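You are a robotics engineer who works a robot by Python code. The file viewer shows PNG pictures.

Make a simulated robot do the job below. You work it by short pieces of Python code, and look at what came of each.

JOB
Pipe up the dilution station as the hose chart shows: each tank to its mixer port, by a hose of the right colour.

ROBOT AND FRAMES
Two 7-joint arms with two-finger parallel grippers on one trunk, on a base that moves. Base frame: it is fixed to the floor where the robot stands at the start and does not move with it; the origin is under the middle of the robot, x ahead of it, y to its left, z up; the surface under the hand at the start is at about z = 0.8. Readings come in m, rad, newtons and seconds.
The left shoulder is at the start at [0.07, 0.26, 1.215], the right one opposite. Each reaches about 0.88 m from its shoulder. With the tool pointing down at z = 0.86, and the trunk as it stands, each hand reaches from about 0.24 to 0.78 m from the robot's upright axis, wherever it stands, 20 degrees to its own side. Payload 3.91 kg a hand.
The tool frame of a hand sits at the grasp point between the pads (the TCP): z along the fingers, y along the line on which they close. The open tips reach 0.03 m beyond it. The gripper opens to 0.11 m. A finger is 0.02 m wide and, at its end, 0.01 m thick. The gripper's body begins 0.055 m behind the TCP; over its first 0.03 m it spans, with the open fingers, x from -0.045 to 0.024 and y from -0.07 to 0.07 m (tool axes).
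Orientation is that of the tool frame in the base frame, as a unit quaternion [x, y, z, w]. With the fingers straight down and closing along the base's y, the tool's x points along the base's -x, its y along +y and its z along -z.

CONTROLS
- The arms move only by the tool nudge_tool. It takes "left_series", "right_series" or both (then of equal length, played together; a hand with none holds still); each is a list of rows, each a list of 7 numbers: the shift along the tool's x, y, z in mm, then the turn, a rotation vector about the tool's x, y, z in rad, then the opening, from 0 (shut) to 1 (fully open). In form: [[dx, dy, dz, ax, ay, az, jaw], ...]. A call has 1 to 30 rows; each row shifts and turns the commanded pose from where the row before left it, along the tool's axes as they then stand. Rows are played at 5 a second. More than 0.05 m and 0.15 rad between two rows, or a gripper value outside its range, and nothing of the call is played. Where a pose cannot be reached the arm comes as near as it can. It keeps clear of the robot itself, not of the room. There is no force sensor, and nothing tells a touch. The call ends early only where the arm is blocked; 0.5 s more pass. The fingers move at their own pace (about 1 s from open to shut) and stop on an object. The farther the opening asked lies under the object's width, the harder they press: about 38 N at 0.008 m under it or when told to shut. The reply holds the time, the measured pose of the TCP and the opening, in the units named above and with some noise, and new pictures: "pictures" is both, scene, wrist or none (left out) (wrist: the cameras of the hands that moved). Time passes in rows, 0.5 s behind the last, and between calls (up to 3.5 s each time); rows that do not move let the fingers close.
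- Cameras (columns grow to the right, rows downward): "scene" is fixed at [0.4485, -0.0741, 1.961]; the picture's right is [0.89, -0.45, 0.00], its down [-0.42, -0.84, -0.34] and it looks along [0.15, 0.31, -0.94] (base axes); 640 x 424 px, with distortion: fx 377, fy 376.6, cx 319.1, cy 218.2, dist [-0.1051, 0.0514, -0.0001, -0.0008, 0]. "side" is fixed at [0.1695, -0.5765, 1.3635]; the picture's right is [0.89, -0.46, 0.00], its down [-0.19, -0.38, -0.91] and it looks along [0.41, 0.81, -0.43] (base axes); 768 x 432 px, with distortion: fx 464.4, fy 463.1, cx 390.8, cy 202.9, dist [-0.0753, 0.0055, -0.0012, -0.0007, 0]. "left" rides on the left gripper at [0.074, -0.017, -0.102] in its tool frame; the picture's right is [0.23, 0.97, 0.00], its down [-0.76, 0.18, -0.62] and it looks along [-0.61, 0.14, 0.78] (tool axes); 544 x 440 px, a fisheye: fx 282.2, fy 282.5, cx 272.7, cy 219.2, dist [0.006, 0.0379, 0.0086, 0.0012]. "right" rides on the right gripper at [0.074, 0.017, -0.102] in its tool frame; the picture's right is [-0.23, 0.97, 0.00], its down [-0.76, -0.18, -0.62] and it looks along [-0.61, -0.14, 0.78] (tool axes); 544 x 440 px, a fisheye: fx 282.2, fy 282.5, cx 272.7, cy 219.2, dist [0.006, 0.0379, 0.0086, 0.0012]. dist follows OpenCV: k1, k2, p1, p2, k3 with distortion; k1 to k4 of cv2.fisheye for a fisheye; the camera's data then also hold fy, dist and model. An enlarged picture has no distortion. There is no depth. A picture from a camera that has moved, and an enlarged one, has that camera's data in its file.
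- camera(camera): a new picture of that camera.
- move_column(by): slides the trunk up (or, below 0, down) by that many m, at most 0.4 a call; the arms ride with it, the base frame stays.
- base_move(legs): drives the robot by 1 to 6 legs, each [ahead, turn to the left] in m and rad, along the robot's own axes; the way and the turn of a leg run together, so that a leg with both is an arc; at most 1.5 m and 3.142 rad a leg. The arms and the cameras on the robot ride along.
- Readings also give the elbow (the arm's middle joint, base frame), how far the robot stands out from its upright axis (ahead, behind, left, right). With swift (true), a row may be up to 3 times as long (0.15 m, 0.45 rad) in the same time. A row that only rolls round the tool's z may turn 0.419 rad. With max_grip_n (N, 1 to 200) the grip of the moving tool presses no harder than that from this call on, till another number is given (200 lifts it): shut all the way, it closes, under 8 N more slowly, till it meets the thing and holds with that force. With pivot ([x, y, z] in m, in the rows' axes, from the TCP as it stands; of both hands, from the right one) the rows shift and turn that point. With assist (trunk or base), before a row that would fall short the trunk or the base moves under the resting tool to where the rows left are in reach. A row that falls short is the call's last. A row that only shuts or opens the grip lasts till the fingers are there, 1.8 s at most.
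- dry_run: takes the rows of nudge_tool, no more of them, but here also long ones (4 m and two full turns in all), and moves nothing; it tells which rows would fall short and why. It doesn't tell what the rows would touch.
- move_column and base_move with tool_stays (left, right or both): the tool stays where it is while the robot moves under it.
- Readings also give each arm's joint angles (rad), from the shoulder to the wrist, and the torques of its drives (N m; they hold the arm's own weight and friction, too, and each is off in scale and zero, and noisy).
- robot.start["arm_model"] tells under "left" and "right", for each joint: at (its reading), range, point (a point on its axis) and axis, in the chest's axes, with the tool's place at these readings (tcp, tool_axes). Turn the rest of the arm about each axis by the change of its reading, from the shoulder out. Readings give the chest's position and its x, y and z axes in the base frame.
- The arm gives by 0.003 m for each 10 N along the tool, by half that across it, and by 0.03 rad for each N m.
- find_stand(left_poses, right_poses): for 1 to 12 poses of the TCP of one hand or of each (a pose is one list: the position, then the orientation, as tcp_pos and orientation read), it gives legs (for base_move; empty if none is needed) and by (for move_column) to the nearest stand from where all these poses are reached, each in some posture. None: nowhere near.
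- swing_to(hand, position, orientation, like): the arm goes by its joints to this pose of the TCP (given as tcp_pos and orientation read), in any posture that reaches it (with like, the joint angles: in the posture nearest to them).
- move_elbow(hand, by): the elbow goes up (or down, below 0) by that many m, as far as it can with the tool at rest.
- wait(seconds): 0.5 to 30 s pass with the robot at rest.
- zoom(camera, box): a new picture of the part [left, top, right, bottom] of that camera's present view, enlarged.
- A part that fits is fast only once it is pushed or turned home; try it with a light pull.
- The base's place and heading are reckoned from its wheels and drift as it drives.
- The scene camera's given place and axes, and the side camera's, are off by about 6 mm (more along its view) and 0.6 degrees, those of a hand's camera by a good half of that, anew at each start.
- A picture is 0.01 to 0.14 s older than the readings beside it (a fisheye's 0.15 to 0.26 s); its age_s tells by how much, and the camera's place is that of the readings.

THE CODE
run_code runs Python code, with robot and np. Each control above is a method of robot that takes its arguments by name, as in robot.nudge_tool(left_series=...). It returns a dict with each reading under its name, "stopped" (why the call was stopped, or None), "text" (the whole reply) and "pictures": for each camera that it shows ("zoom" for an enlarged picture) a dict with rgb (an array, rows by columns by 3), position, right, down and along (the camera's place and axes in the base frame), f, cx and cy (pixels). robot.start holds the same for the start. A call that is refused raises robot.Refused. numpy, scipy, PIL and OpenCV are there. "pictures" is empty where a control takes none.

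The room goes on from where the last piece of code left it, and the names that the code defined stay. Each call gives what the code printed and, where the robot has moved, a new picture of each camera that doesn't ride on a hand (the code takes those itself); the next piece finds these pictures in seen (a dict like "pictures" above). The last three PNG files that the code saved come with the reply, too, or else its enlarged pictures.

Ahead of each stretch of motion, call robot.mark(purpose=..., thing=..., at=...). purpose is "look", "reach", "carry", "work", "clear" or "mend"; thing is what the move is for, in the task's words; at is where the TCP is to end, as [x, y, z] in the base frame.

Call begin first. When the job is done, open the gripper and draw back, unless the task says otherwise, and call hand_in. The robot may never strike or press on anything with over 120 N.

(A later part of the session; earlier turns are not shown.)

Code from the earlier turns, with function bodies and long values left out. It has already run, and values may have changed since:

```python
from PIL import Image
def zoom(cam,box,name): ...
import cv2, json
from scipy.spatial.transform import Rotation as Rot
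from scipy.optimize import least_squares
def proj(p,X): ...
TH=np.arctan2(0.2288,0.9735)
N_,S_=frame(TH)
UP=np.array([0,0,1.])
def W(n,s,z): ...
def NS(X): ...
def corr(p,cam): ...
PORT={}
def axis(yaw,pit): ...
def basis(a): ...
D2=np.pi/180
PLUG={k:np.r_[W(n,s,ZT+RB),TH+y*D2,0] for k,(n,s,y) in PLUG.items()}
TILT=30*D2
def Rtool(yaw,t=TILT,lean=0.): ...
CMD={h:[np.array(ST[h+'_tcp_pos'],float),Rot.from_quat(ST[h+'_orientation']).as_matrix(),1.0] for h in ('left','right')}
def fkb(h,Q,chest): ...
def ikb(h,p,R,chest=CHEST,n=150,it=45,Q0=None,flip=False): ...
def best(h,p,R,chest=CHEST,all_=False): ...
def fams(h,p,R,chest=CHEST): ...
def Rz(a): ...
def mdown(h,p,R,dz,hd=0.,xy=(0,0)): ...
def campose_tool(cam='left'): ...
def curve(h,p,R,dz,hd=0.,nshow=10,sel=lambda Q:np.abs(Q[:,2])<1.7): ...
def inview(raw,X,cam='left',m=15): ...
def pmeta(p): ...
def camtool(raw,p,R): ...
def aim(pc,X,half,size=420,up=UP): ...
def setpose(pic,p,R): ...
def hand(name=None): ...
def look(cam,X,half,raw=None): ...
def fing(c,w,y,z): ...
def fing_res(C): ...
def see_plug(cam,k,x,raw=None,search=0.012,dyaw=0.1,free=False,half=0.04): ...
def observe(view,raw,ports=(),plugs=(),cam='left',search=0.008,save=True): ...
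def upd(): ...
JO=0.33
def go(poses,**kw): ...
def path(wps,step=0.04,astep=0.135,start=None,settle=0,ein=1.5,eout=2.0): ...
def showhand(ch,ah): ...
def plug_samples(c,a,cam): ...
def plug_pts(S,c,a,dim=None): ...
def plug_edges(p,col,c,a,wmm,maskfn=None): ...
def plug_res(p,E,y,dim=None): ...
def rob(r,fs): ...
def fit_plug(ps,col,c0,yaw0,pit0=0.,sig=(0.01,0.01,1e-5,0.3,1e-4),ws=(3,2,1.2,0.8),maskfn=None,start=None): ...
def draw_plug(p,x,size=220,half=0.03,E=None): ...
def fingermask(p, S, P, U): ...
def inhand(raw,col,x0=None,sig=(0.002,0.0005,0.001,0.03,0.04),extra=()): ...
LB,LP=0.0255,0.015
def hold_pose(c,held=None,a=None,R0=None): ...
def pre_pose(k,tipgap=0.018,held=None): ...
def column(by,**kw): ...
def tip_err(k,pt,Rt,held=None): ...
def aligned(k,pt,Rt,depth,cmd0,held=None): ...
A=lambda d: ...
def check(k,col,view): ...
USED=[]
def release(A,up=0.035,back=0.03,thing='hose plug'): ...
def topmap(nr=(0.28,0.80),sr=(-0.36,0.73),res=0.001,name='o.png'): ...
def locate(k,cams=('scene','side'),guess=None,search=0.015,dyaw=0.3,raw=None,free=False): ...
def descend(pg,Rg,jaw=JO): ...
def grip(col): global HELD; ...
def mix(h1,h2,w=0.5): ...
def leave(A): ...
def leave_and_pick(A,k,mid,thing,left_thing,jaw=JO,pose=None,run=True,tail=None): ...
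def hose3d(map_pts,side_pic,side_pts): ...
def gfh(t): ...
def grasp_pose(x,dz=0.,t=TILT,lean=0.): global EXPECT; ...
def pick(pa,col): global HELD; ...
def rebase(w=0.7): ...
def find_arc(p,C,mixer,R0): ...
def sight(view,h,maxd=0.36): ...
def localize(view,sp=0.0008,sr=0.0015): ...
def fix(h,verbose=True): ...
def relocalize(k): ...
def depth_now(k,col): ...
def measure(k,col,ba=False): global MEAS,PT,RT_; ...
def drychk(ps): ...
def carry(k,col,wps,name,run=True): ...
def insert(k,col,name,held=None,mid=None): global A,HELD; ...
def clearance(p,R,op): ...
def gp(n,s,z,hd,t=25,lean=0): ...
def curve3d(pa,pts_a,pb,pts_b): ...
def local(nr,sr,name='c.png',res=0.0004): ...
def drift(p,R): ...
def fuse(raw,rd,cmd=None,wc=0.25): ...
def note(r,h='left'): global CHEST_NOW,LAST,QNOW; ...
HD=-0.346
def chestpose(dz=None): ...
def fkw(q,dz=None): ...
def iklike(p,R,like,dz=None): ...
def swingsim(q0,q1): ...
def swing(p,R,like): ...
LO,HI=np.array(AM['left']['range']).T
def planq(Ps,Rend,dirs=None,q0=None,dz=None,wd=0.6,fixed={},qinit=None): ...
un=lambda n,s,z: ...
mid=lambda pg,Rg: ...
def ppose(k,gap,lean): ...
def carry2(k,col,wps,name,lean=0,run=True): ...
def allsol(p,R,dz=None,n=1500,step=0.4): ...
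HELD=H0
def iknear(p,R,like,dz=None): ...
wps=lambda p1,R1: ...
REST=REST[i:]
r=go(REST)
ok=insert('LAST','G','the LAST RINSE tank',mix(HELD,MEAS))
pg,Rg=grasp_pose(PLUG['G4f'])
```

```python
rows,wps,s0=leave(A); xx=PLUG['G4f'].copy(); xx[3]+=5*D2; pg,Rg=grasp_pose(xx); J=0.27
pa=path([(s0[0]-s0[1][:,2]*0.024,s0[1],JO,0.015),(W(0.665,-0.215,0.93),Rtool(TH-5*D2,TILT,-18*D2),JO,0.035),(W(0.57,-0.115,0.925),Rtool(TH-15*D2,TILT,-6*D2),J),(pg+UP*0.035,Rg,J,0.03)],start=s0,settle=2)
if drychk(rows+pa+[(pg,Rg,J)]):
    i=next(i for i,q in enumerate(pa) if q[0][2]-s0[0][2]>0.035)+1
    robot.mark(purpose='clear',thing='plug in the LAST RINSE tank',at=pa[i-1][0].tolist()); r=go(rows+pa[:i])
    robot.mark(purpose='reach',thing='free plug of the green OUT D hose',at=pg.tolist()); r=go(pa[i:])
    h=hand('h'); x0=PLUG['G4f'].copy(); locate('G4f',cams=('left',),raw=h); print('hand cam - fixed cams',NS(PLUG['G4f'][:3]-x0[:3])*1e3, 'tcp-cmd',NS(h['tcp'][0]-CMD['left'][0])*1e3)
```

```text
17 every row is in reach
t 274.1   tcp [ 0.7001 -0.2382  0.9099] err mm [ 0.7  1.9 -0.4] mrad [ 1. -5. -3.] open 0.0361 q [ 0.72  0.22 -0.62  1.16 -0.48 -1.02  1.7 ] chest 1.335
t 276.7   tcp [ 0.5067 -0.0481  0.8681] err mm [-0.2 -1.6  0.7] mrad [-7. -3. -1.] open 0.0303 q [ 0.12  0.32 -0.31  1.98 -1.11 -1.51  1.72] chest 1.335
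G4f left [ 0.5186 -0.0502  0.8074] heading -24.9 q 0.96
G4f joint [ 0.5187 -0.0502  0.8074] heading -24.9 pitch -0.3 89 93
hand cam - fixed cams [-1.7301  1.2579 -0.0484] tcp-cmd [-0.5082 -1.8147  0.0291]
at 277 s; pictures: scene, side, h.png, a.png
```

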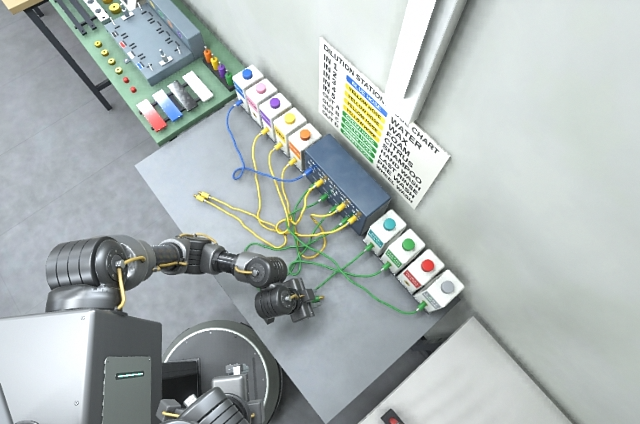

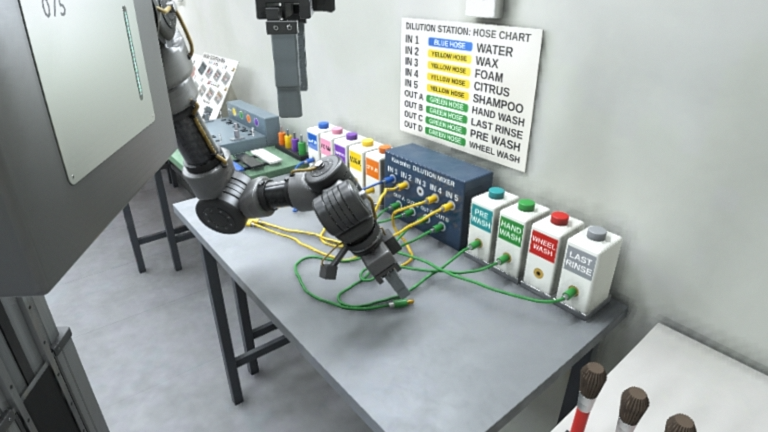

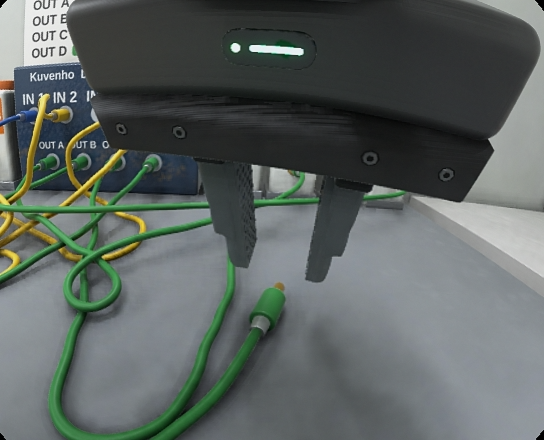

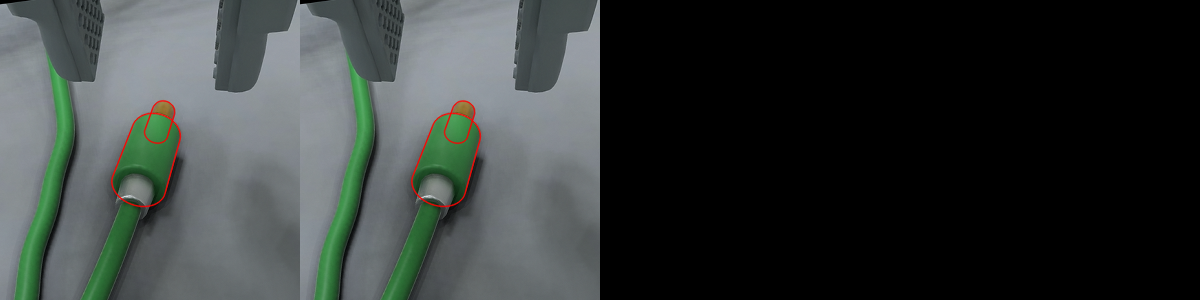

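```python
pg,Rg=grasp_pose(xx); pg=pg-N_*0.0007+UP*0.0005
pick(path([(pg,Rg,J,0.014)],settle=1),'G')
```

```text
t 278.5   tcp [ 0.5052 -0.0476  0.8324] err mm [-1.  -1.  -0.5] mrad [-7. -3. -3.] open 0.0142 q [ 0.32  0.58 -0.83  1.9  -0.8  -1.36  1.92] chest 1.335
ahead 14.7 left -0.1 below 25.2 mm, yaw 0.1 pitch -0.2 deg 56 59 82 | expected ahead 14.5 left 0.0 below 25.0 mm, yaw 0.0 pitch -0.2 deg
at 279 s; pictures: scene, side, h.png, a.png
```

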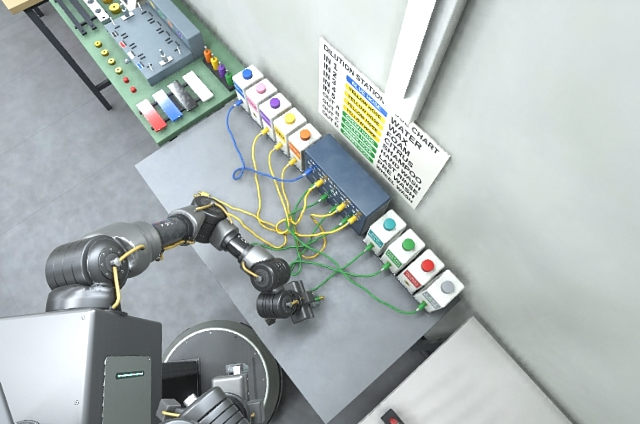

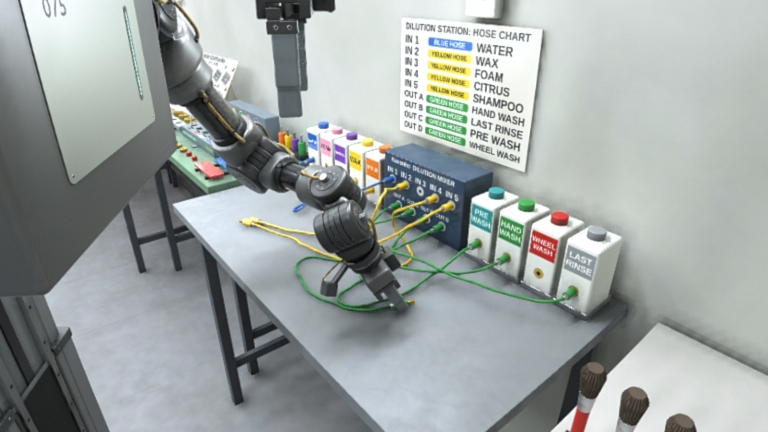

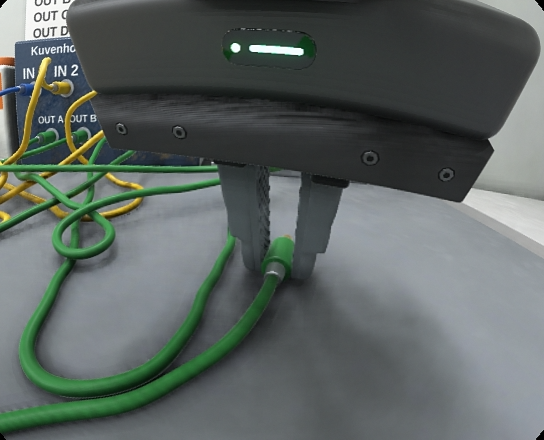

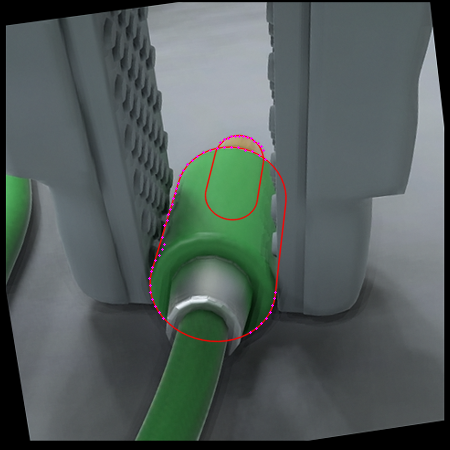

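```python
p0,R0=CMD['left'][:2]
wps=lambda p1,R1:[(p0+UP*0.035+N_*0.006-S_*0.004,R0,0,0.025),(W(0.58,-0.125,0.92),Rtool(TH-12*D2,TILT,-4*D2),0),(W(0.655,-0.183,0.905),R1,0)]
carry2('WHEEL','G',wps,'green OUT D hose plug to the WHEEL WASH tank',lean=-8)
```

```text
14 every row is in reach
17 every row is in reach
t 281.4   tcp [ 0.704  -0.1908  0.8763] err mm [-0.2  0.9  2.5] mrad [-1. -4.  3.] open 0.0142 q [ 0.78  0.26 -0.76  1.08 -0.58 -1.14  1.79] chest 1.334
IN5(0.65) [0.3 1.5] | D(0.74) [0.1 1.8] | PRE(0.57) [0.8 1.7] | HAND(0.64) [1.1 1.6] | WHEEL(0.42) [1.3 1.6] | LAST(0.64) [1.5 1.4]
localize n 6 d mm [-0.54 -1.34 -1.29] mrad [ 0.2  0.2 -0.8] cost 6.7
true-cmd [-0.8 -0.9  0.5] [-1. -5.  2.]
now   ahead 14.9 left -0.1 below 25.4 mm, yaw 0.2 pitch 0.0 deg 49 51 83
grasp ahead 14.7 left -0.1 below 25.2 mm, yaw 0.1 pitch -0.2 deg
tip to port: n -12.7 s -0.93 z 0.65 mm; yaw -0.05 pitch 0.27 deg
tip to port: n -12.4 s -0.85 z 0.54 mm; yaw 0.03 pitch 0.47 deg
at 281 s; pictures: scene, side, h.png, a.png
```

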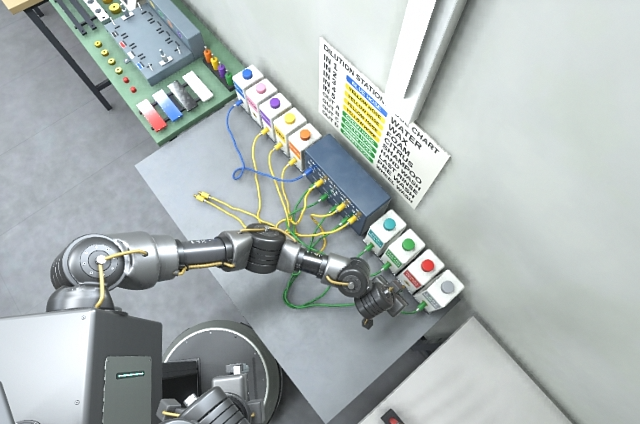

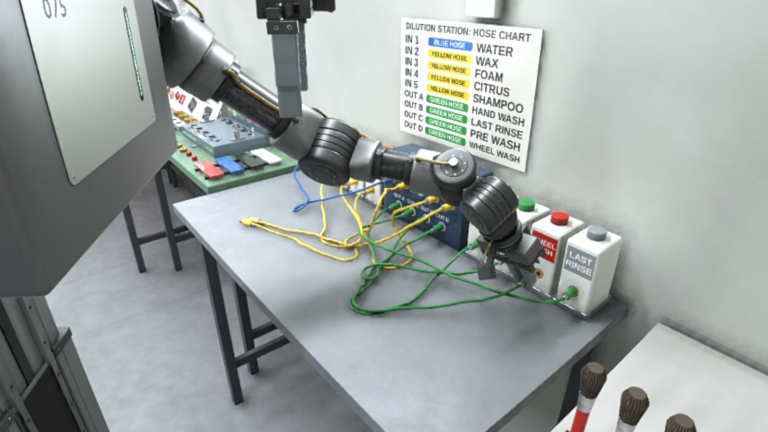

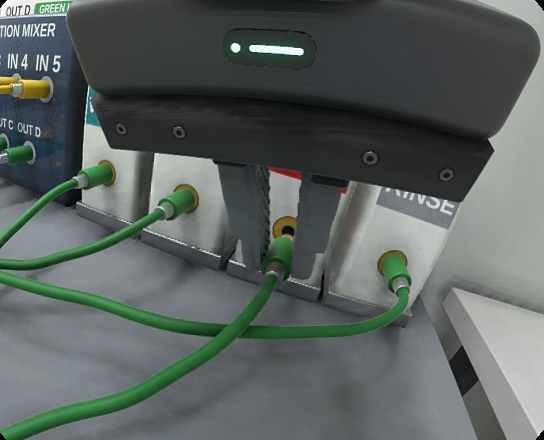

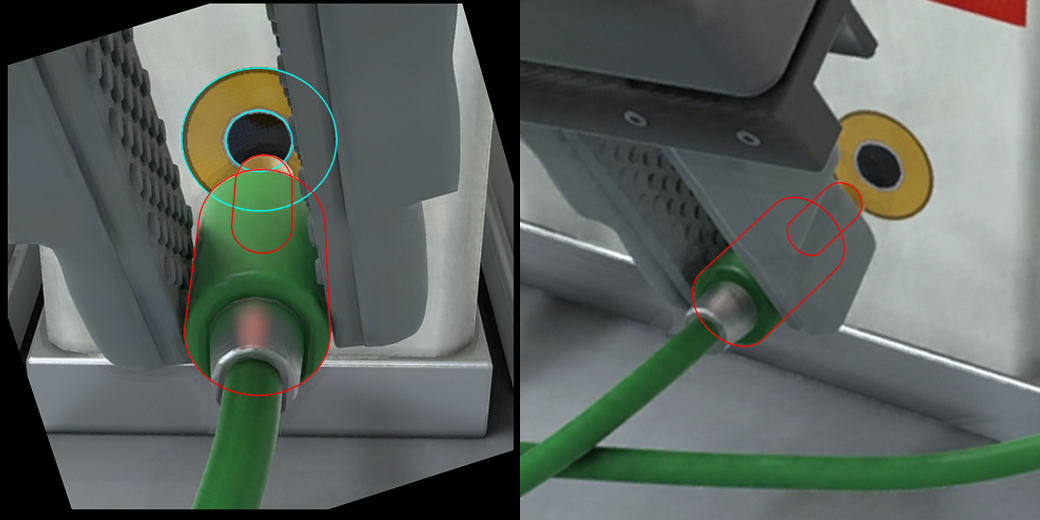

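```python
ok=insert('WHEEL','G','the WHEEL WASH tank',mix(HELD,MEAS)); print(ok)
if ok: USED.append('WHEEL')
topmap(); local((0.38,0.52),(0.37,0.53),res=0.0002)
```

```text
tip to port: n -12.5 s -0.89 z 0.59 mm; yaw -0.01 pitch 0.37 deg
t 284.0   tcp [ 0.7302 -0.1907  0.8745] err mm [-6.9  1.1  0.5] mrad [-4.  7. -0.] open 0.0142 q [ 0.84  0.24 -0.76  0.92 -0.56 -1.06  1.72] chest 1.335
tip to port: n 14.7 s 0.06 z 0.19 mm; yaw 0.07 pitch -0.43 deg
   ports seen 3 torques [25.61, 4.62, 5.48, 4.52, 2.91, -0.11, 0.18]
t 285.1   tcp [ 0.7298 -0.1907  0.8742] err mm [2.1 1.  0.2] mrad [-4. -5. -6.] open 0.0142 q [ 0.83  0.25 -0.76  0.95 -0.55 -1.07  1.73] chest 1.334
tip to port: n 14.8 s 0.14 z 0.30 mm; yaw 0.35 pitch 0.19 deg
   ports seen 4 torques [20.38, -0.44, 3.62, 5.82, 0.78, -0.19, 0.26]
HOLDS
True
at 285 s; pictures: scene, side, a.png, o.png, c.png
```

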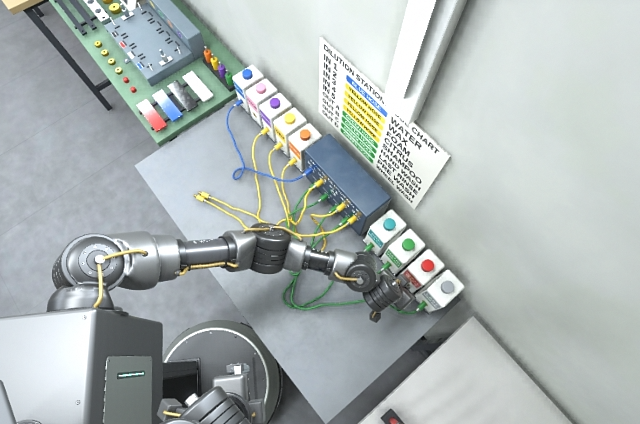

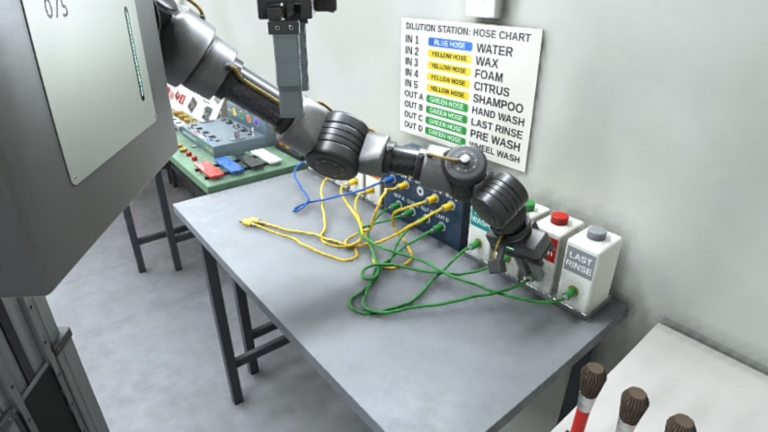

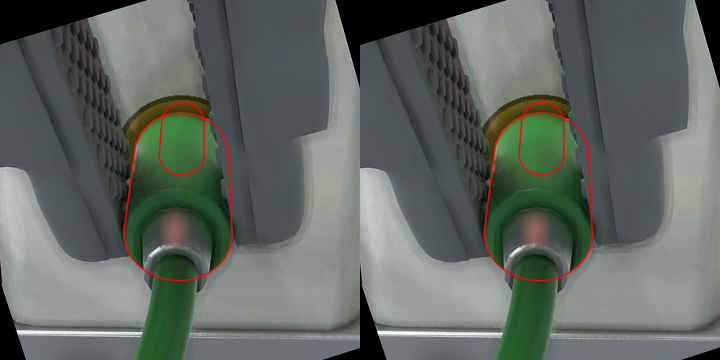

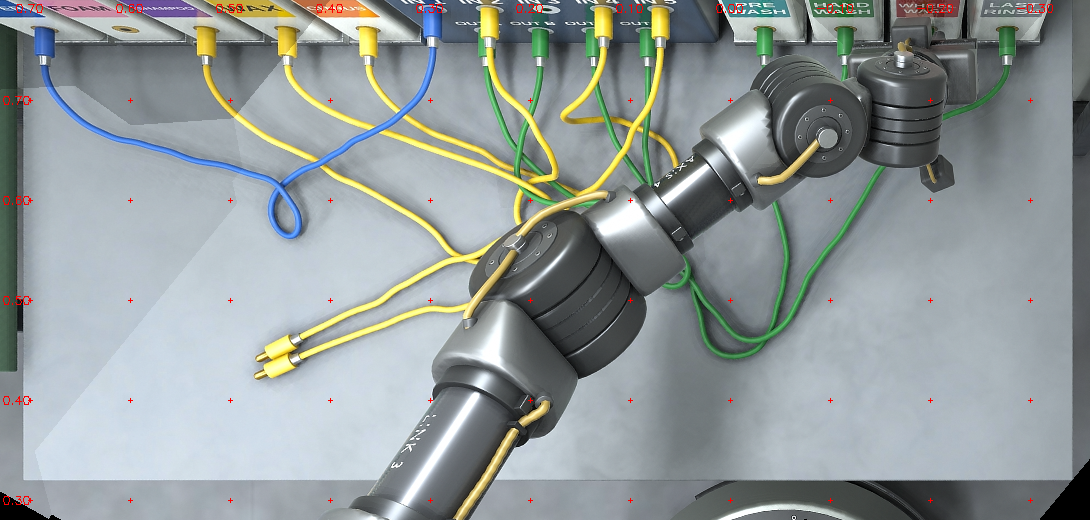

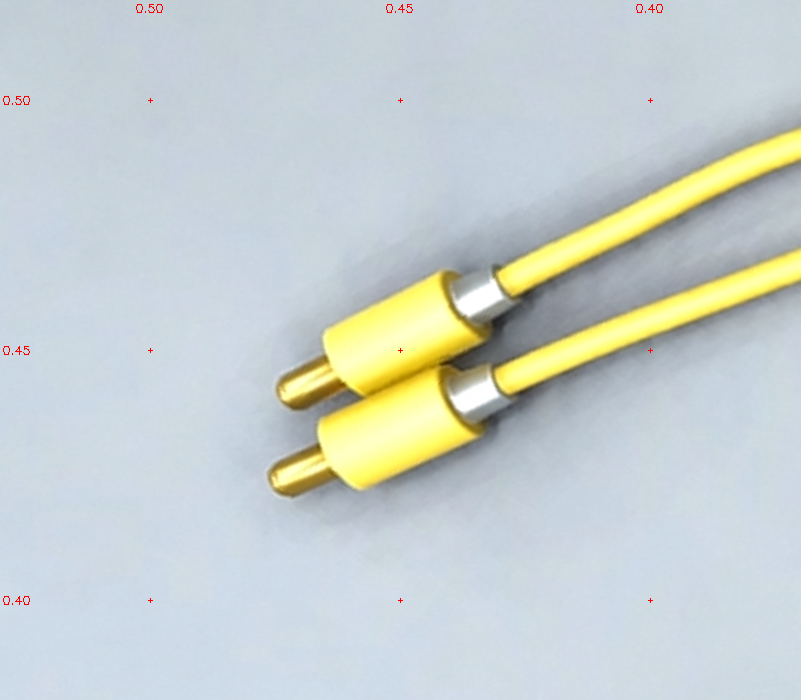

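```python
PLUG['Ya']=PLUG['Y1f'].copy(); PLUG['Yb']=PLUG['Y1r'].copy()
locate('Yb',guess=(0.4345,0.450,116),search=0.004,dyaw=0.1); locate('Ya',guess=(0.453,0.449,117),search=0.004,dyaw=0.1)
for hd,t in ((115,30),(115,24),(100,30)):
    print(hd,t); allsol(*gp(0.453,0.449,0.8075,hd,t),step=0.6)
print('IN3'); allsol(*pre_pose('IN3',0.012),step=0.6)
```

```text
Yb scene [0.4349 0.4499 0.8076] heading 114.3 q 0.78
Yb side [0.4345 0.4497 0.8076] heading 113.6 q 0.68
Yb joint [0.4349 0.45   0.8073] heading 114.3 pitch 0.2 149 202
Ya scene [0.4534 0.4488 0.8076] heading 117.6 q 0.74
Ya side [0.4531 0.4487 0.8076] heading 117.0 q 0.49
Ya joint [0.4534 0.4488 0.8076] heading 117.5 pitch -0.1 76 103
115 30
   [ 1.09  1.31 -2.16  1.72 -1.07 -0.34 -1.67] elb [0.48 0.43 1.26] m 0.40
   [ 1.2   0.29  2.33  1.77  0.54 -0.17 -0.9 ] elb [0.54 0.12 1.19] m 0.24
   [ 0.99  0.14  2.02  1.74  0.89 -0.27 -0.74] elb [0.5  0.09 1.12] m 0.54
   [-0.44  0.61  0.16  1.73  1.   -1.97  1.5 ] elb [0.23 0.42 1.04] m 0.04
   [-0.36  0.33  0.64  1.79 -0.   -1.89  1.98] elb [0.19 0.36 1.  ] m 0.12
   [-0.31  0.28  0.76  1.78 -0.29 -1.9   2.11] elb [0.19 0.33 0.99] m 0.11
115 24
   [ 1.02  1.4  -2.06  1.75 -0.97 -0.36 -1.77] elb [0.45 0.46 1.27] m 0.50
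   [ 1.11  0.27  2.19  1.77  0.8  -0.3  -0.92] elb [0.53 0.12 1.16] m 0.38
   [ 1.01  0.21  2.06  1.76  0.95 -0.35 -0.85] elb [0.51 0.11 1.13] m 0.51
   [-0.41  0.42  0.46  1.78  0.69 -1.89  1.5 ] elb [0.19 0.38 1.01] m 0.12
   [-0.32  0.26  0.76  1.81  0.02 -1.86  1.83] elb [0.18 0.33 0.99] m 0.15
   [-0.19  0.18  1.01  1.79 -0.56 -1.88  2.1 ] elb [0.2  0.29 0.97] m 0.13
100 30
   [ 1.03  1.32 -2.13  1.81 -1.06 -0.53 -1.84] elb [0.47 0.44 1.26] m 0.41
   [-0.49  0.69 -0.01  1.78  1.28 -1.89  1.2 ] elb [0.23 0.44 1.06] m 0.12
   [ 0.98  0.09  2.07  1.84  0.77 -0.43 -0.95] elb [0.49 0.07 1.11] m 0.49
   [ 0.91  0.05  1.97  1.83  0.87 -0.47 -0.9 ] elb [0.47 0.07 1.09] m 0.45
   [-0.51  0.48  0.32  1.84  0.64 -1.8   1.5 ] elb [0.18 0.41 1.03] m 0.21
   [-0.45  0.33  0.6   1.87 -0.01 -1.78  1.82] elb [0.16 0.37 1.01] m 0.23
   [-0.33  0.23  0.84  1.85 -0.6  -1.8   2.11] elb [0.17 0.33 0.98] m 0.21
IN3
   [ 0.98  1.15 -1.35  1.76 -0.99 -0.74  2.53] elb [0.51 0.38 1.24] m 0.47
   [ 1.5   1.09 -2.11  1.79 -0.77 -0.64  2.7 ] elb [0.54 0.35 1.3 ] m 0.30
   [ 1.7   0.04  2.47  1.81  0.45 -0.54 -2.7 ] elb [0.54 0.01 1.36] m 0.10
   [ 1.57 -0.09  2.23  1.8   0.64 -0.59 -2.56] elb [ 0.51 -0.03  1.32] m 0.31
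   [ 0.9  -0.24  1.18  1.72  1.31 -0.95 -2.04] elb [ 0.42 -0.03  1.11] m 0.16
   [ 0.31  0.26  0.1   1.71  1.35 -1.57 -0.91] elb [0.37 0.19 1.  ] m 0.12
   [ 0.22  0.2   0.27  1.8   0.59 -1.56 -0.3 ] elb [0.33 0.2  0.98] m 0.45
   [ 0.2   0.16  0.44  1.82 -0.   -1.55  0.12] elb [0.32 0.19 0.98] m 0.45
   [ 0.22  0.15  0.51  1.82 -0.26 -1.55  0.3 ] elb [0.33 0.19 0.98] m 0.45
   [ 0.3   0.16  0.69  1.75 -1.07 -1.56  0.91] elb [0.35 0.18 0.99] m 0.40
at 285 s; pictures: a.png
```

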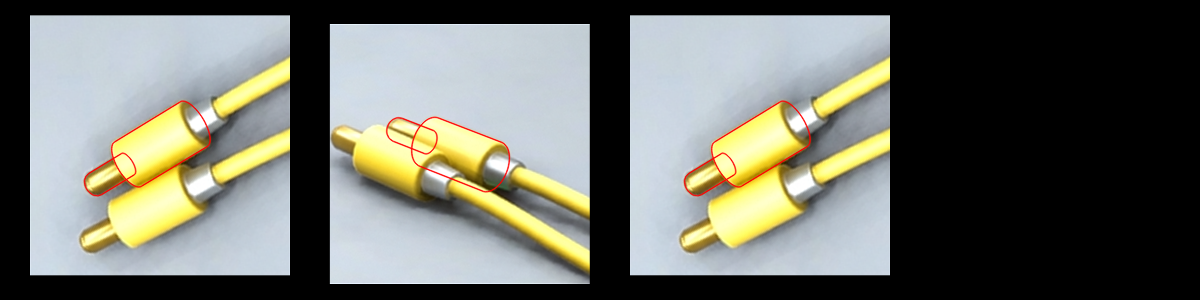

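```python
def best3(p,R,dz,like):
    def f(q):
        pp,RR,_=fkw(q,dz); m=np.minimum(q-LO,HI-q); return np.r_[(pp-p)*300,Rot.from_matrix(R.T@RR).as_rotvec()*100,(q-like)*0.1,np.maximum(0,0.6-m)]
    q=least_squares(f,like,bounds=(LO,HI)).x; pp,RR,pts=fkw(q,dz); print('   ',np.round(q,2),'m %.2f'%np.minimum(q-LO,HI-q).min(),'err %.1f'%(np.linalg.norm(pp-p)*1e3),'elb',np.round(NS(pts[3]),2)); return q
F3=np.array([-0.32,0.26,0.76,1.81,0.02,-1.8,1.83])
for dz in (0.12,0.16,0.2):
    print(dz)
    for n,s,z,hd,t in ((0.47,0.415,0.86,114,25),(0.47,0.415,0.8075,114,25),(0.453,0.449,0.8075,110,25),(0.47,0.44,0.93,80,25)): best3(*gp(n,s,z,hd,t),dz,F3)
    best3(*hold_pose(PORT['IN3']-N_*0.04,gp and EXPECT),dz,np.array([0.22,0.15,0.51,1.82,-0.26,-1.55,0.3]))
    for l in (0,15,26): best3(*hold_pose(PORT['FOAM']-N_*0.007,EXPECT,R0=Rtool(TH,25*D2,l*D2)),dz,np.array([0.1,0.8,1.0,0.9,-0.2,-0.9,-0.2]))
```

```text
0.12
    [-0.3   0.3   0.7   1.94  0.   -2.01  1.88] m 0.00 err 8.9 elb [0.2  0.34 0.99]
    [-0.3   0.29  0.64  1.81  0.   -1.9   1.94] m 0.11 err 0.0 elb [0.2  0.33 0.99]
    [-0.35  0.26  0.74  1.83 -0.   -1.83  1.8 ] m 0.18 err 0.0 elb [0.18 0.34 0.99]
    [-0.32  0.24  0.89  2.21  0.01 -2.    1.14] m 0.01 err 0.0 elb [0.18 0.33 0.99]
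    [ 0.26  0.17  0.46  1.77 -0.04 -1.64  0.13] m 0.36 err 0.0 elb [0.34 0.18 0.98]
    [ 0.37  0.79  1.35  0.61 -0.3  -1.15 -0.59] m 0.58 err 0.0 elb [0.43 0.38 1.11]
    [ 0.18  0.71  1.04  0.87 -0.39 -1.03 -0.23] m 0.83 err 0.0 elb [0.4  0.37 1.07]
    [ 0.09  0.68  0.83  0.99 -0.19 -0.99 -0.21] m 0.96 err 0.0 elb [0.37 0.37 1.06]
0.16
    [-0.3   0.29  0.66  1.85  0.   -1.94  1.92] m 0.07 err 0.0 elb [0.2  0.33 1.03]
    [-0.3   0.29  0.6   1.69  0.01 -1.78  1.97] m 0.23 err 0.0 elb [0.2  0.33 1.03]
    [-0.35  0.26  0.69  1.71 -0.   -1.71  1.84] m 0.30 err 0.0 elb [0.18 0.34 1.03]
    [-0.36  0.21  0.85  2.13 -0.02 -1.87  1.21] m 0.14 err 0.0 elb [0.16 0.32 1.03]
    [ 0.23  0.17  0.53  1.68 -0.4  -1.52  0.43] m 0.49 err 0.0 elb [0.33 0.19 1.02]
    [ 0.46  0.87  1.43  0.28 -0.01 -0.93 -0.95] m 0.25 err 0.2 elb [0.45 0.39 1.18]
    [ 0.2   0.73  0.98  0.69 -0.32 -0.88 -0.27] m 0.65 err 0.0 elb [0.4  0.37 1.12]
    [ 0.13  0.68  0.78  0.83 -0.13 -0.85 -0.24] m 0.79 err 0.0 elb [0.38 0.37 1.1 ]
0.2
    [-0.3   0.29  0.61  1.73  0.01 -1.82  1.96] m 0.19 err 0.0 elb [0.2  0.33 1.07]
    [-0.28  0.29  0.55  1.56  0.04 -1.66  1.99] m 0.35 err 0.0 elb [0.2  0.33 1.06]
    [-0.34  0.27  0.63  1.57  0.02 -1.59  1.87] m 0.41 err 0.0 elb [0.18 0.33 1.07]
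    [-0.39  0.2   0.8   2.03 -0.03 -1.74  1.29] m 0.26 err 0.0 elb [0.15 0.33 1.07]
    [ 0.18  0.19  0.45  1.59 -0.26 -1.4   0.37] m 0.59 err 0.0 elb [0.32 0.2  1.06]
    [ 0.43  0.87  1.48  0.18  0.   -0.81 -0.99] m 0.15 err 17.0 elb [0.44 0.39 1.22]
    [ 0.37  0.74  1.15  0.4  -0.03 -0.72 -0.74] m 0.37 err 0.1 elb [0.44 0.36 1.18]
    [ 0.23  0.69  0.76  0.58 -0.05 -0.68 -0.35] m 0.55 err 0.0 elb [0.41 0.35 1.15]
at 285 s; pictures: none, as the robot has not moved
```

```python
rows,wps,s0=leave(A); pr=s0[0]+UP*0.04-N_*0.04+S_*0.012; Rr=s0[1]
pl=path([(s0[0]-s0[1][:,2]*0.022,s0[1],JO,0.015),(pr,Rr,JO,0.03)],start=s0); drychk(rows+pl)
xx=PLUG['Ya'].copy(); xx[3]=TH+115*D2; T1=26*D2; pg,Rg=grasp_pose(xx,t=T1)
ev=axis(TH+116.5*D2,0); eu=axis(TH+206.5*D2,0); print(NS(ev),NS(eu))
pa=pg-ev*0.045-eu*0.001+UP*0.04
qr=iknear(pr,Rr,QNOW); qa=best3(pa,Rg,0.2,F3)
for u in np.linspace(0,1,11):
    p,R,pts=fkw(qr+(qa-qr)*u,0.2); print('%.1f'%u,np.round(NS(p),3),'cam',np.round(NS(p+R@np.array([0.1,-0.017,-0.105])),2),'wrist',np.round(NS(pts[5]),2),'elbow',np.round(NS(pts[3]),2),clearance(p,R,0.036))
```

```text
6 every row is in reach
[-0.4462  0.8949  0.    ] [-0.8949 -0.4462  0.    ]
    [-0.28  0.31  0.56  1.68  0.01 -1.8   2.02] m 0.21 err 0.0 elb [0.2  0.33 1.07]
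0.0 [ 0.69  -0.18   0.995] cam [ 0.55 -0.19  1.04] wrist [ 0.6  -0.16  1.16] elbow [0.46 0.11 1.15] (np.float64(44.4), np.float64(160.3))
0.1 [ 0.688 -0.143  0.972] cam [ 0.55 -0.18  1.02] wrist [ 0.6  -0.13  1.14] elbow [0.44 0.13 1.13] (np.float64(43.2), np.float64(135.7))
0.2 [ 0.683 -0.099  0.948] cam [ 0.56 -0.15  1.01] wrist [ 0.6  -0.09  1.12] elbow [0.42 0.15 1.11] (np.float64(44.2), np.float64(111.4))
0.3 [ 0.675 -0.048  0.924] cam [ 0.57 -0.12  0.99] wrist [ 0.6  -0.06  1.1 ] elbow [0.4  0.17 1.09] (np.float64(49.4), np.float64(87.9))
0.4 [0.663 0.008 0.902] cam [ 0.58 -0.09  0.98] wrist [ 0.6  -0.01  1.08] elbow [0.37 0.19 1.08] (np.float64(56.3), np.float64(66.4))
0.5 [0.645 0.07  0.883] cam [ 0.58 -0.04  0.96] wrist [0.6  0.04 1.06] elbow [0.35 0.21 1.07] (np.float64(65.7), np.float64(48.0))
0.6 [0.622 0.135 0.868] cam [0.59 0.01 0.94] wrist [0.59 0.09 1.05] elbow [0.32 0.24 1.06] (np.float64(82.8), np.float64(33.9))
0.7 [0.593 0.201 0.858] cam [0.59 0.07 0.93] wrist [0.58 0.15 1.04] elbow [0.29 0.26 1.06] (np.float64(108.0), np.float64(25.4))
0.8 [0.559 0.268 0.855] cam [0.58 0.14 0.92] wrist [0.56 0.21 1.03] elbow [0.26 0.28 1.06] (np.float64(138.4), np.float64(23.4))
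0.9 [0.521 0.334 0.86 ] cam [0.57 0.21 0.92] wrist [0.54 0.26 1.04] elbow [0.23 0.31 1.06] (np.float64(165.1), np.float64(28.0))
1.0 [0.48  0.397 0.873] cam [0.55 0.28 0.92] wrist [0.52 0.32 1.04] elbow [0.2  0.33 1.07] (np.float64(185.8), np.float64(41.5))
at 285 s; pictures: scene, side
```

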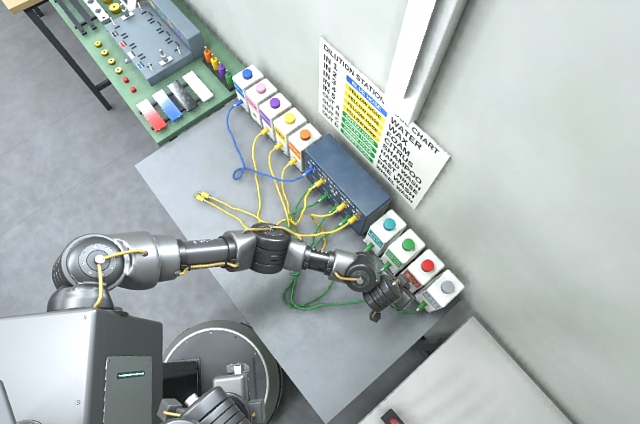

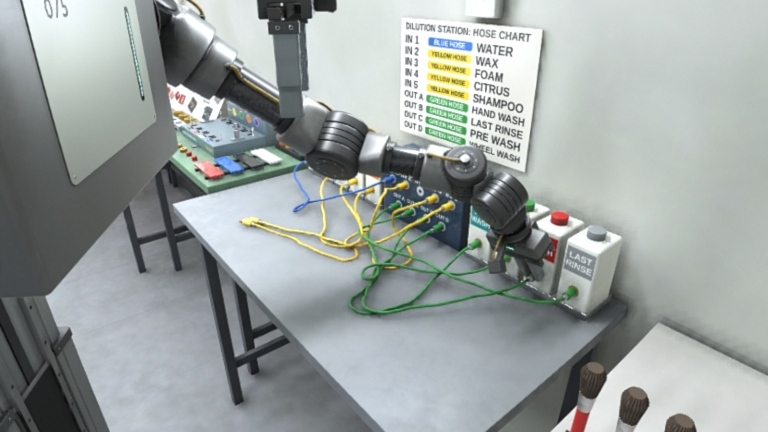

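```python
robot.mark(purpose='clear',thing='plug in the WHEEL WASH tank',at=(pr+UP*0.08).tolist()); r=go(rows+pl); r=column(0.08)
Ps=[W(0.625,-0.05,0.99),W(0.565,0.12,0.975),W(0.515,0.28,0.935),pa]
Rs=planq(Ps,Rg,None,qinit=qa); JS=0.127
pb=path([(p,R,j) for p,R,j in zip(Ps[:-1],Rs[:-1],(0.3,0.22,0.15))]+[(pa,Rg,JS,0.03)],settle=2)
drychk(pb); drychk(pb+[(pa-UP*0.04,Rg,JS),(pg,Rg,JO)])
```

```text
t 287.0   tcp [ 0.6909 -0.1765  0.9138] err mm [ 0.6  3.3 -0.2] mrad [-1. -4. -5.] open 0.0363 q [ 0.73  0.27 -0.59  1.25 -0.78 -1.3   1.87] chest 1.335
t 288.6   tcp [ 0.6924 -0.1782  0.9947] err mm [2.  1.6 0.7] mrad [-4. -5. -6.] open 0.0363 q [ 0.74  0.27 -0.6   1.25 -0.79 -1.29  1.88] chest 1.416
[ 0.625 -0.05   0.99 ] q [ 0.29  0.35 -0.28  1.8  -0.67 -1.52  1.93] hose [-0.95 -0.32  0.01] tool z [ 0.55 -0.08 -0.83] elb [0.37 0.21 1.08]
[0.565 0.12  0.975] q [-0.13  0.34  0.09  2.11 -0.47 -1.61  1.99] hose [-0.67 -0.73  0.11] tool z [ 0.5   0.1  -0.86] elb [0.25 0.3  1.06]
[0.515 0.28  0.935] q [-0.37  0.28  0.4   2.08 -0.27 -1.62  2.04] hose [-0.19 -0.97  0.15] tool z [ 0.3   0.32 -0.9 ] elb [0.17 0.34 1.07]
[0.48  0.399 0.87 ] q [-0.28  0.29  0.6   1.67 -0.1  -1.78  2.09] hose [ 0.42 -0.9   0.08] tool z [-0.17  0.4  -0.9 ] elb [0.2  0.33 1.06]
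21 every row is in reach
23 every row is in reach
at 289 s; pictures: scene, side
```

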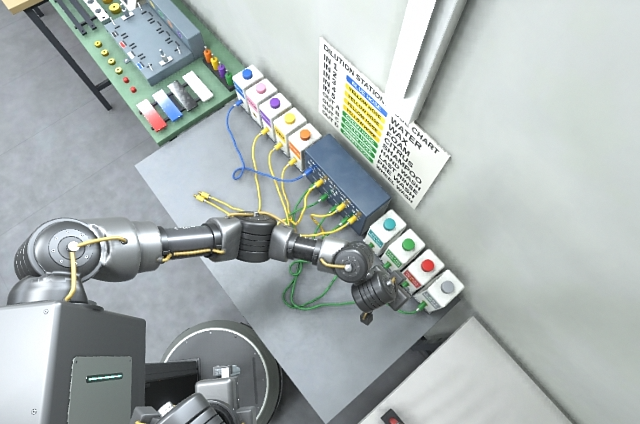

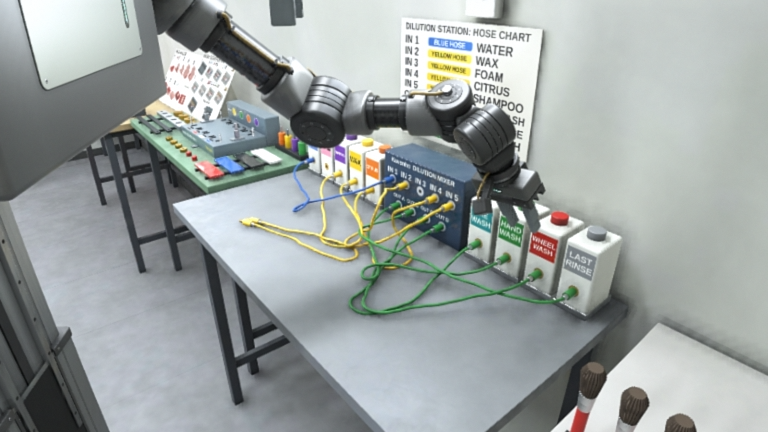

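```python
robot.mark(purpose='reach',thing='first plug of the last yellow hose',at=pg.tolist()); r=go(pb)
h=hand('h'); x0=PLUG['Ya'].copy(); xb=PLUG['Yb'].copy()
locate('Yb',cams=('left',),raw=h,search=0.005,dyaw=0.1); db=PLUG['Yb'][:3]-xb[:3]
locate('Ya',cams=('left',),raw=h,search=0.005,dyaw=0.1); da=PLUG['Ya'][:3]-x0[:3]
print('hand cam - fixed cams',NS(da)*1e3,NS(db)*1e3,'tcp-cmd',NS(h['tcp'][0]-CMD['left'][0])*1e3)
```

```text
t 293.2   tcp [0.4773 0.3983 0.8751] err mm [-2.5  1.1  2.2] mrad [-5.  2. -6.] open 0.0147 q [-0.24  0.24  0.74  1.68 -0.4  -1.82  2.25] chest 1.416
Yb left [0.4358 0.4621 0.8073] heading 119.3 q 0.27
Ya left [0.4536 0.4491 0.8076] heading 117.3 q 0.59
Ya joint [0.4535 0.4493 0.8075] heading 117.3 pitch -0.4 53 90
hand cam - fixed cams [ 0.1408  0.5044 -0.0433] [0. 0. 0.] tcp-cmd [-2.5139  1.1614  2.1322]
at 293 s; pictures: scene, side, h.png, a.png
```

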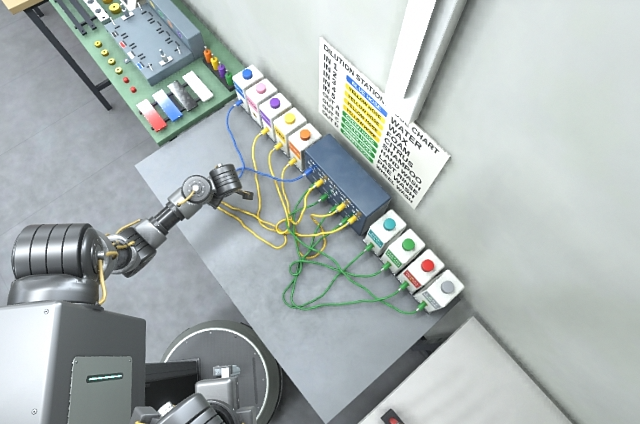

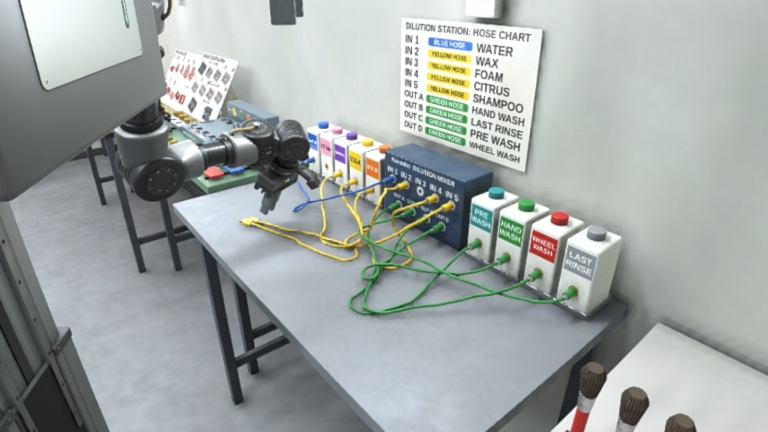

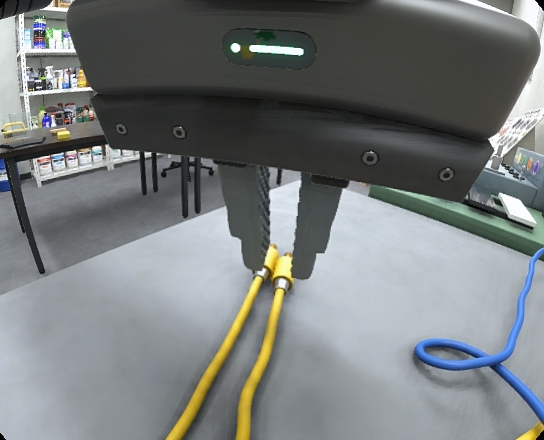

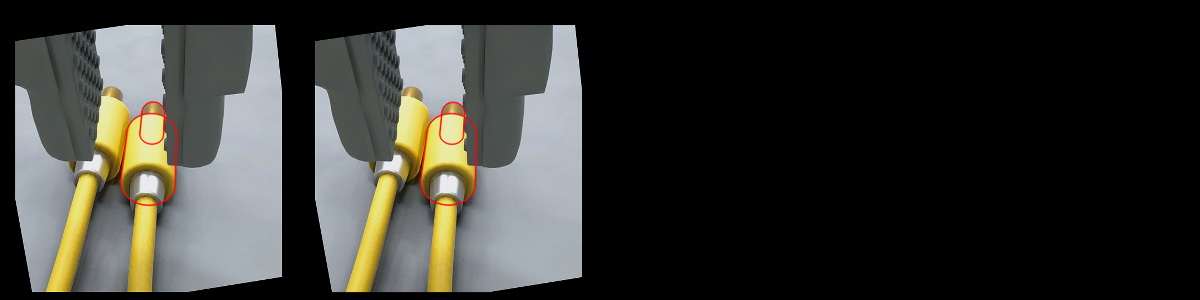

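```python
CMD['left'][0]=CMD['left'][0]+W(-0.0026,0.0007,0.0014)
pg,Rg=grasp_pose(xx,t=T1)
pland=pg-ev*0.045-eu*0.002+UP*0.0008
off=W(0.0001,0.0005,0)
c=pland+off+Rg[:,2]*0.03; v=aim(corr(look('left',c,0.05,h),'left'),c+ev*0.012,0.045,700); im=v['rgb'].copy()
for sy in (-1,1):
    P=np.array([pland+off+Rg@np.array([sx,sy*y,0.03]) for sx,y in((0.01,0.007),(0.01,0.017),(-0.008,0.017),(-0.008,0.007))]); P[:,2]=0.804
    cv2.polylines(im,[(proj(v,P)*16).astype(np.int32)],True,(255,0,0),1,cv2.LINE_AA,4)
Image.fromarray(im).save('a.png')
```

```text
at 293 s; pictures: a.png
```

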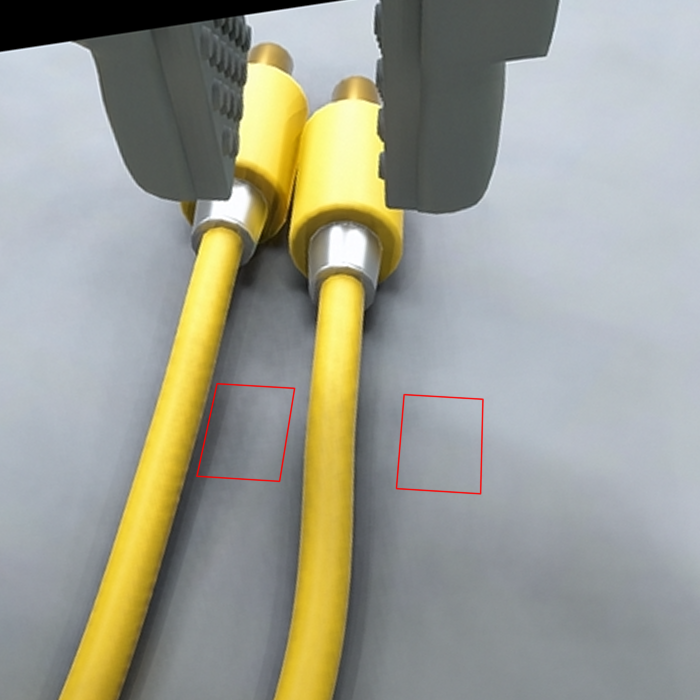

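```python
Z=UP*0.0008; P=lambda v,u:pg+ev*v*1e-3+eu*u*1e-3+Z
seq=[(P(-46,-2.5)+UP*0.028,Rg,JS),(P(-46,-2.5)+UP*0.014,Rg,JS),(P(-45,-2.5)+UP*0.005,Rg,JS),(P(-44,-2.5),Rg,JS),(P(-41,-2),Rg,0.14),(P(-36,-1),Rg,0.21),(P(-31,0),Rg,0.31),(P(-27,0),Rg,0.41),(P(-24,0),Rg,0.49),(P(-21,0),Rg,0.52),(P(-16,0),Rg,0.52),(P(-9,0),Rg,0.52),(P(-3,0),Rg,0.46),(pg,Rg,0.38),(pg,Rg,0.38),(pg,Rg,0.38)]
if drychk(seq): r=go(seq); h=hand('h'); locate('Ya',cams=('left','side'),raw=h,search=0.006,dyaw=0.3); print(NS(PLUG['Ya'][:3]-x0[:3])*1e3)
```

```text
16 every row is in reach
t 296.4   tcp [0.458  0.4374 0.8313] err mm [-0.9  0.3 -1.6] mrad [-6.  0. -6.] open 0.0417 q [-0.3   0.28  0.73  1.53 -0.37 -1.64  2.25] chest 1.416
Ya left [0.4531 0.4503 0.8075] heading 117.4 q 0.93
Ya side [0.4565 0.4416 0.8075] heading 117.3 q 0.17
Ya joint [0.4532 0.4501 0.8076] heading 117.4 pitch -0.2 80 86
[-0.1755  1.3886  0.0227]
at 297 s; pictures: scene, side, h.png, a.png
```

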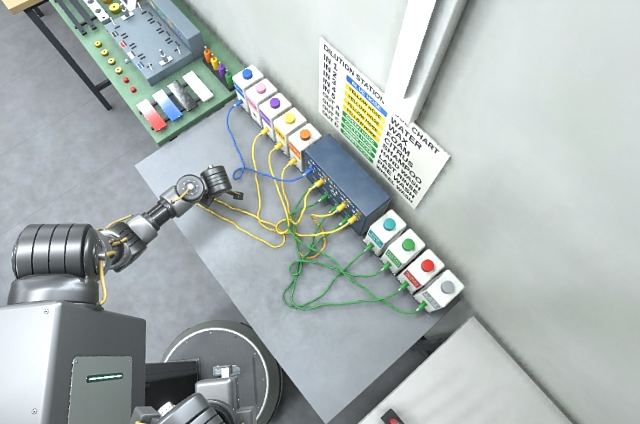

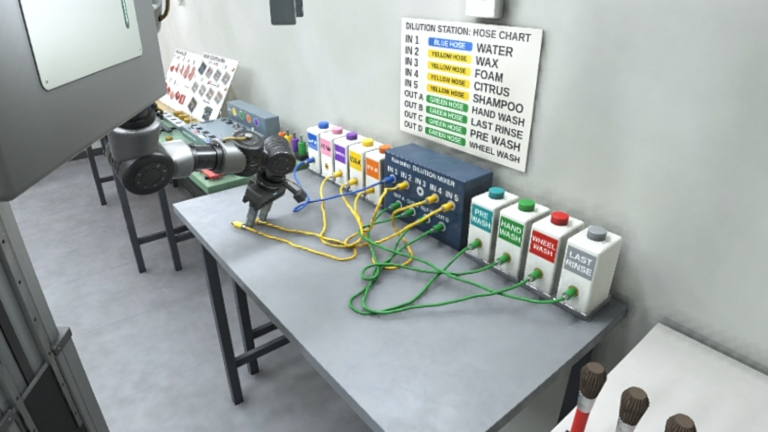

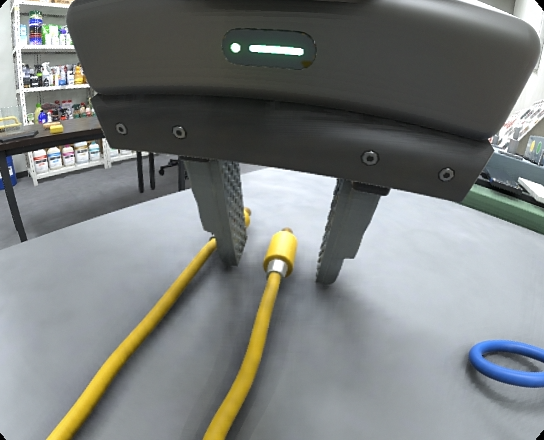

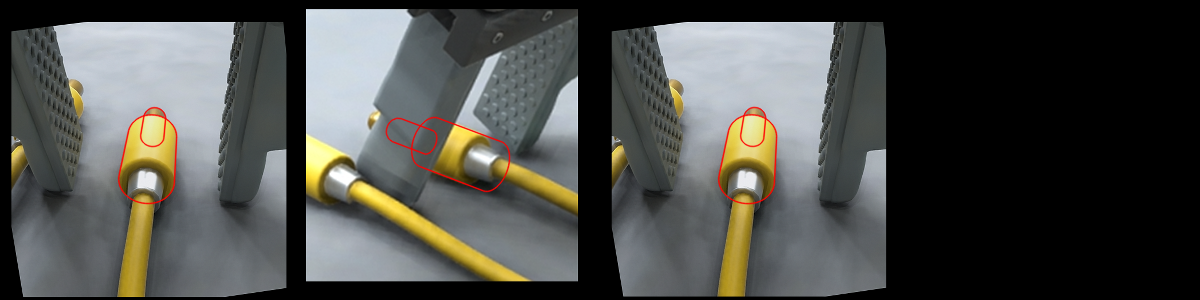

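```python
pg,Rg=grasp_pose(xx,t=T1); pick([(pg+UP*0.001,Rg,0.2)],'Y')
p0,R0=CMD['left'][:2]; p1,R1=ppose('IN3',0.012,0)
Ps=[W(0.48,0.415,0.915),W(0.53,0.31,0.975),W(0.585,0.2,0.99),W(0.645,0.155,0.972),p1]
dirs=[un(0.1,-1,0),un(-0.5,-0.8,0),un(-0.9,-0.3,0),un(-1,0,0),un(-1,0,0)]
Rs=planq(Ps,R1,dirs,qinit=np.array([0.18,0.19,0.45,1.59,-0.26,-1.4,0.5]),wd=0.8)
wps=lambda p1,R1:[(p0+UP*0.03,R0,0,0.025)]+[(p,R,0) for p,R in zip(Ps[:-1],Rs[:-1])]
carry2('IN3','Y',wps,'yellow hose plug to IN 3',run=False); zoom('side',[300,160,460,280],'b')
```

```text
t 297.9   tcp [0.4591 0.4377 0.8324] err mm [ 0.3  0.7 -1.5] mrad [-5.  0. -4.] open 0.0144 q [-0.3   0.28  0.73  1.54 -0.37 -1.64  2.25] chest 1.416
ahead 16.2 left -0.2 below 23.7 mm, yaw -0.1 pitch 3.8 deg 55 60 86 | expected ahead 14.7 left 0.0 below 24.4 mm, yaw 0.0 pitch 3.9 deg
[0.48  0.415 0.915] q [-0.41  0.25  0.74  1.91 -0.47 -1.62  2.07] hose [ 0.04 -1.   -0.02] tool z [ 0.11  0.46 -0.88] elb [0.16 0.34 1.07]
[0.531 0.31  0.974] q [-0.34  0.26  0.61  2.14 -0.64 -1.61  1.78] hose [-0.54 -0.84 -0.09] tool z [ 0.39  0.37 -0.84] elb [0.18 0.33 1.07]
[0.585 0.2   0.99 ] q [-0.18  0.3   0.42  2.12 -0.8  -1.52  1.49] hose [-0.91 -0.38 -0.15] tool z [ 0.55  0.16 -0.82] elb [0.24 0.31 1.06]
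[0.645 0.155 0.972] q [-0.01  0.36  0.33  1.89 -0.87 -1.39  1.32] hose [-0.99 -0.1  -0.12] tool z [ 0.54  0.04 -0.84] elb [0.3  0.29 1.07]
[0.703 0.152 0.934] q [ 0.16  0.43  0.28  1.54 -0.88 -1.27  1.19] hose [-1. -0. -0.] tool z [ 0.44  0.   -0.9 ] elb [0.36 0.28 1.08]
23 every row is in reach
26 every row is in reach
Traceback (most recent call last):
  File "code142", line 7, in <module>
    carry2('IN3','Y',wps,'yellow hose plug to IN 3',run=False); zoom('side',[300,160,460,280],'b')
                                                                ~~~~^^^^^^^^^^^^^^^^^^^^^^^^^^^^^^
  File "code2", line 4, in zoom
    r=robot.zoom(camera=cam,box=box); p=r['pictures']['zoom']; Z[name]=p; sv(p,name+'.png'); return p
                                                               ~^^^^^^
IndexError: only integers, slices (`:`), ellipsis (`...`), numpy.newaxis (`None`) and integer or boolean arrays are valid indices
at 298 s; pictures: scene, side, h.png, a.png
```

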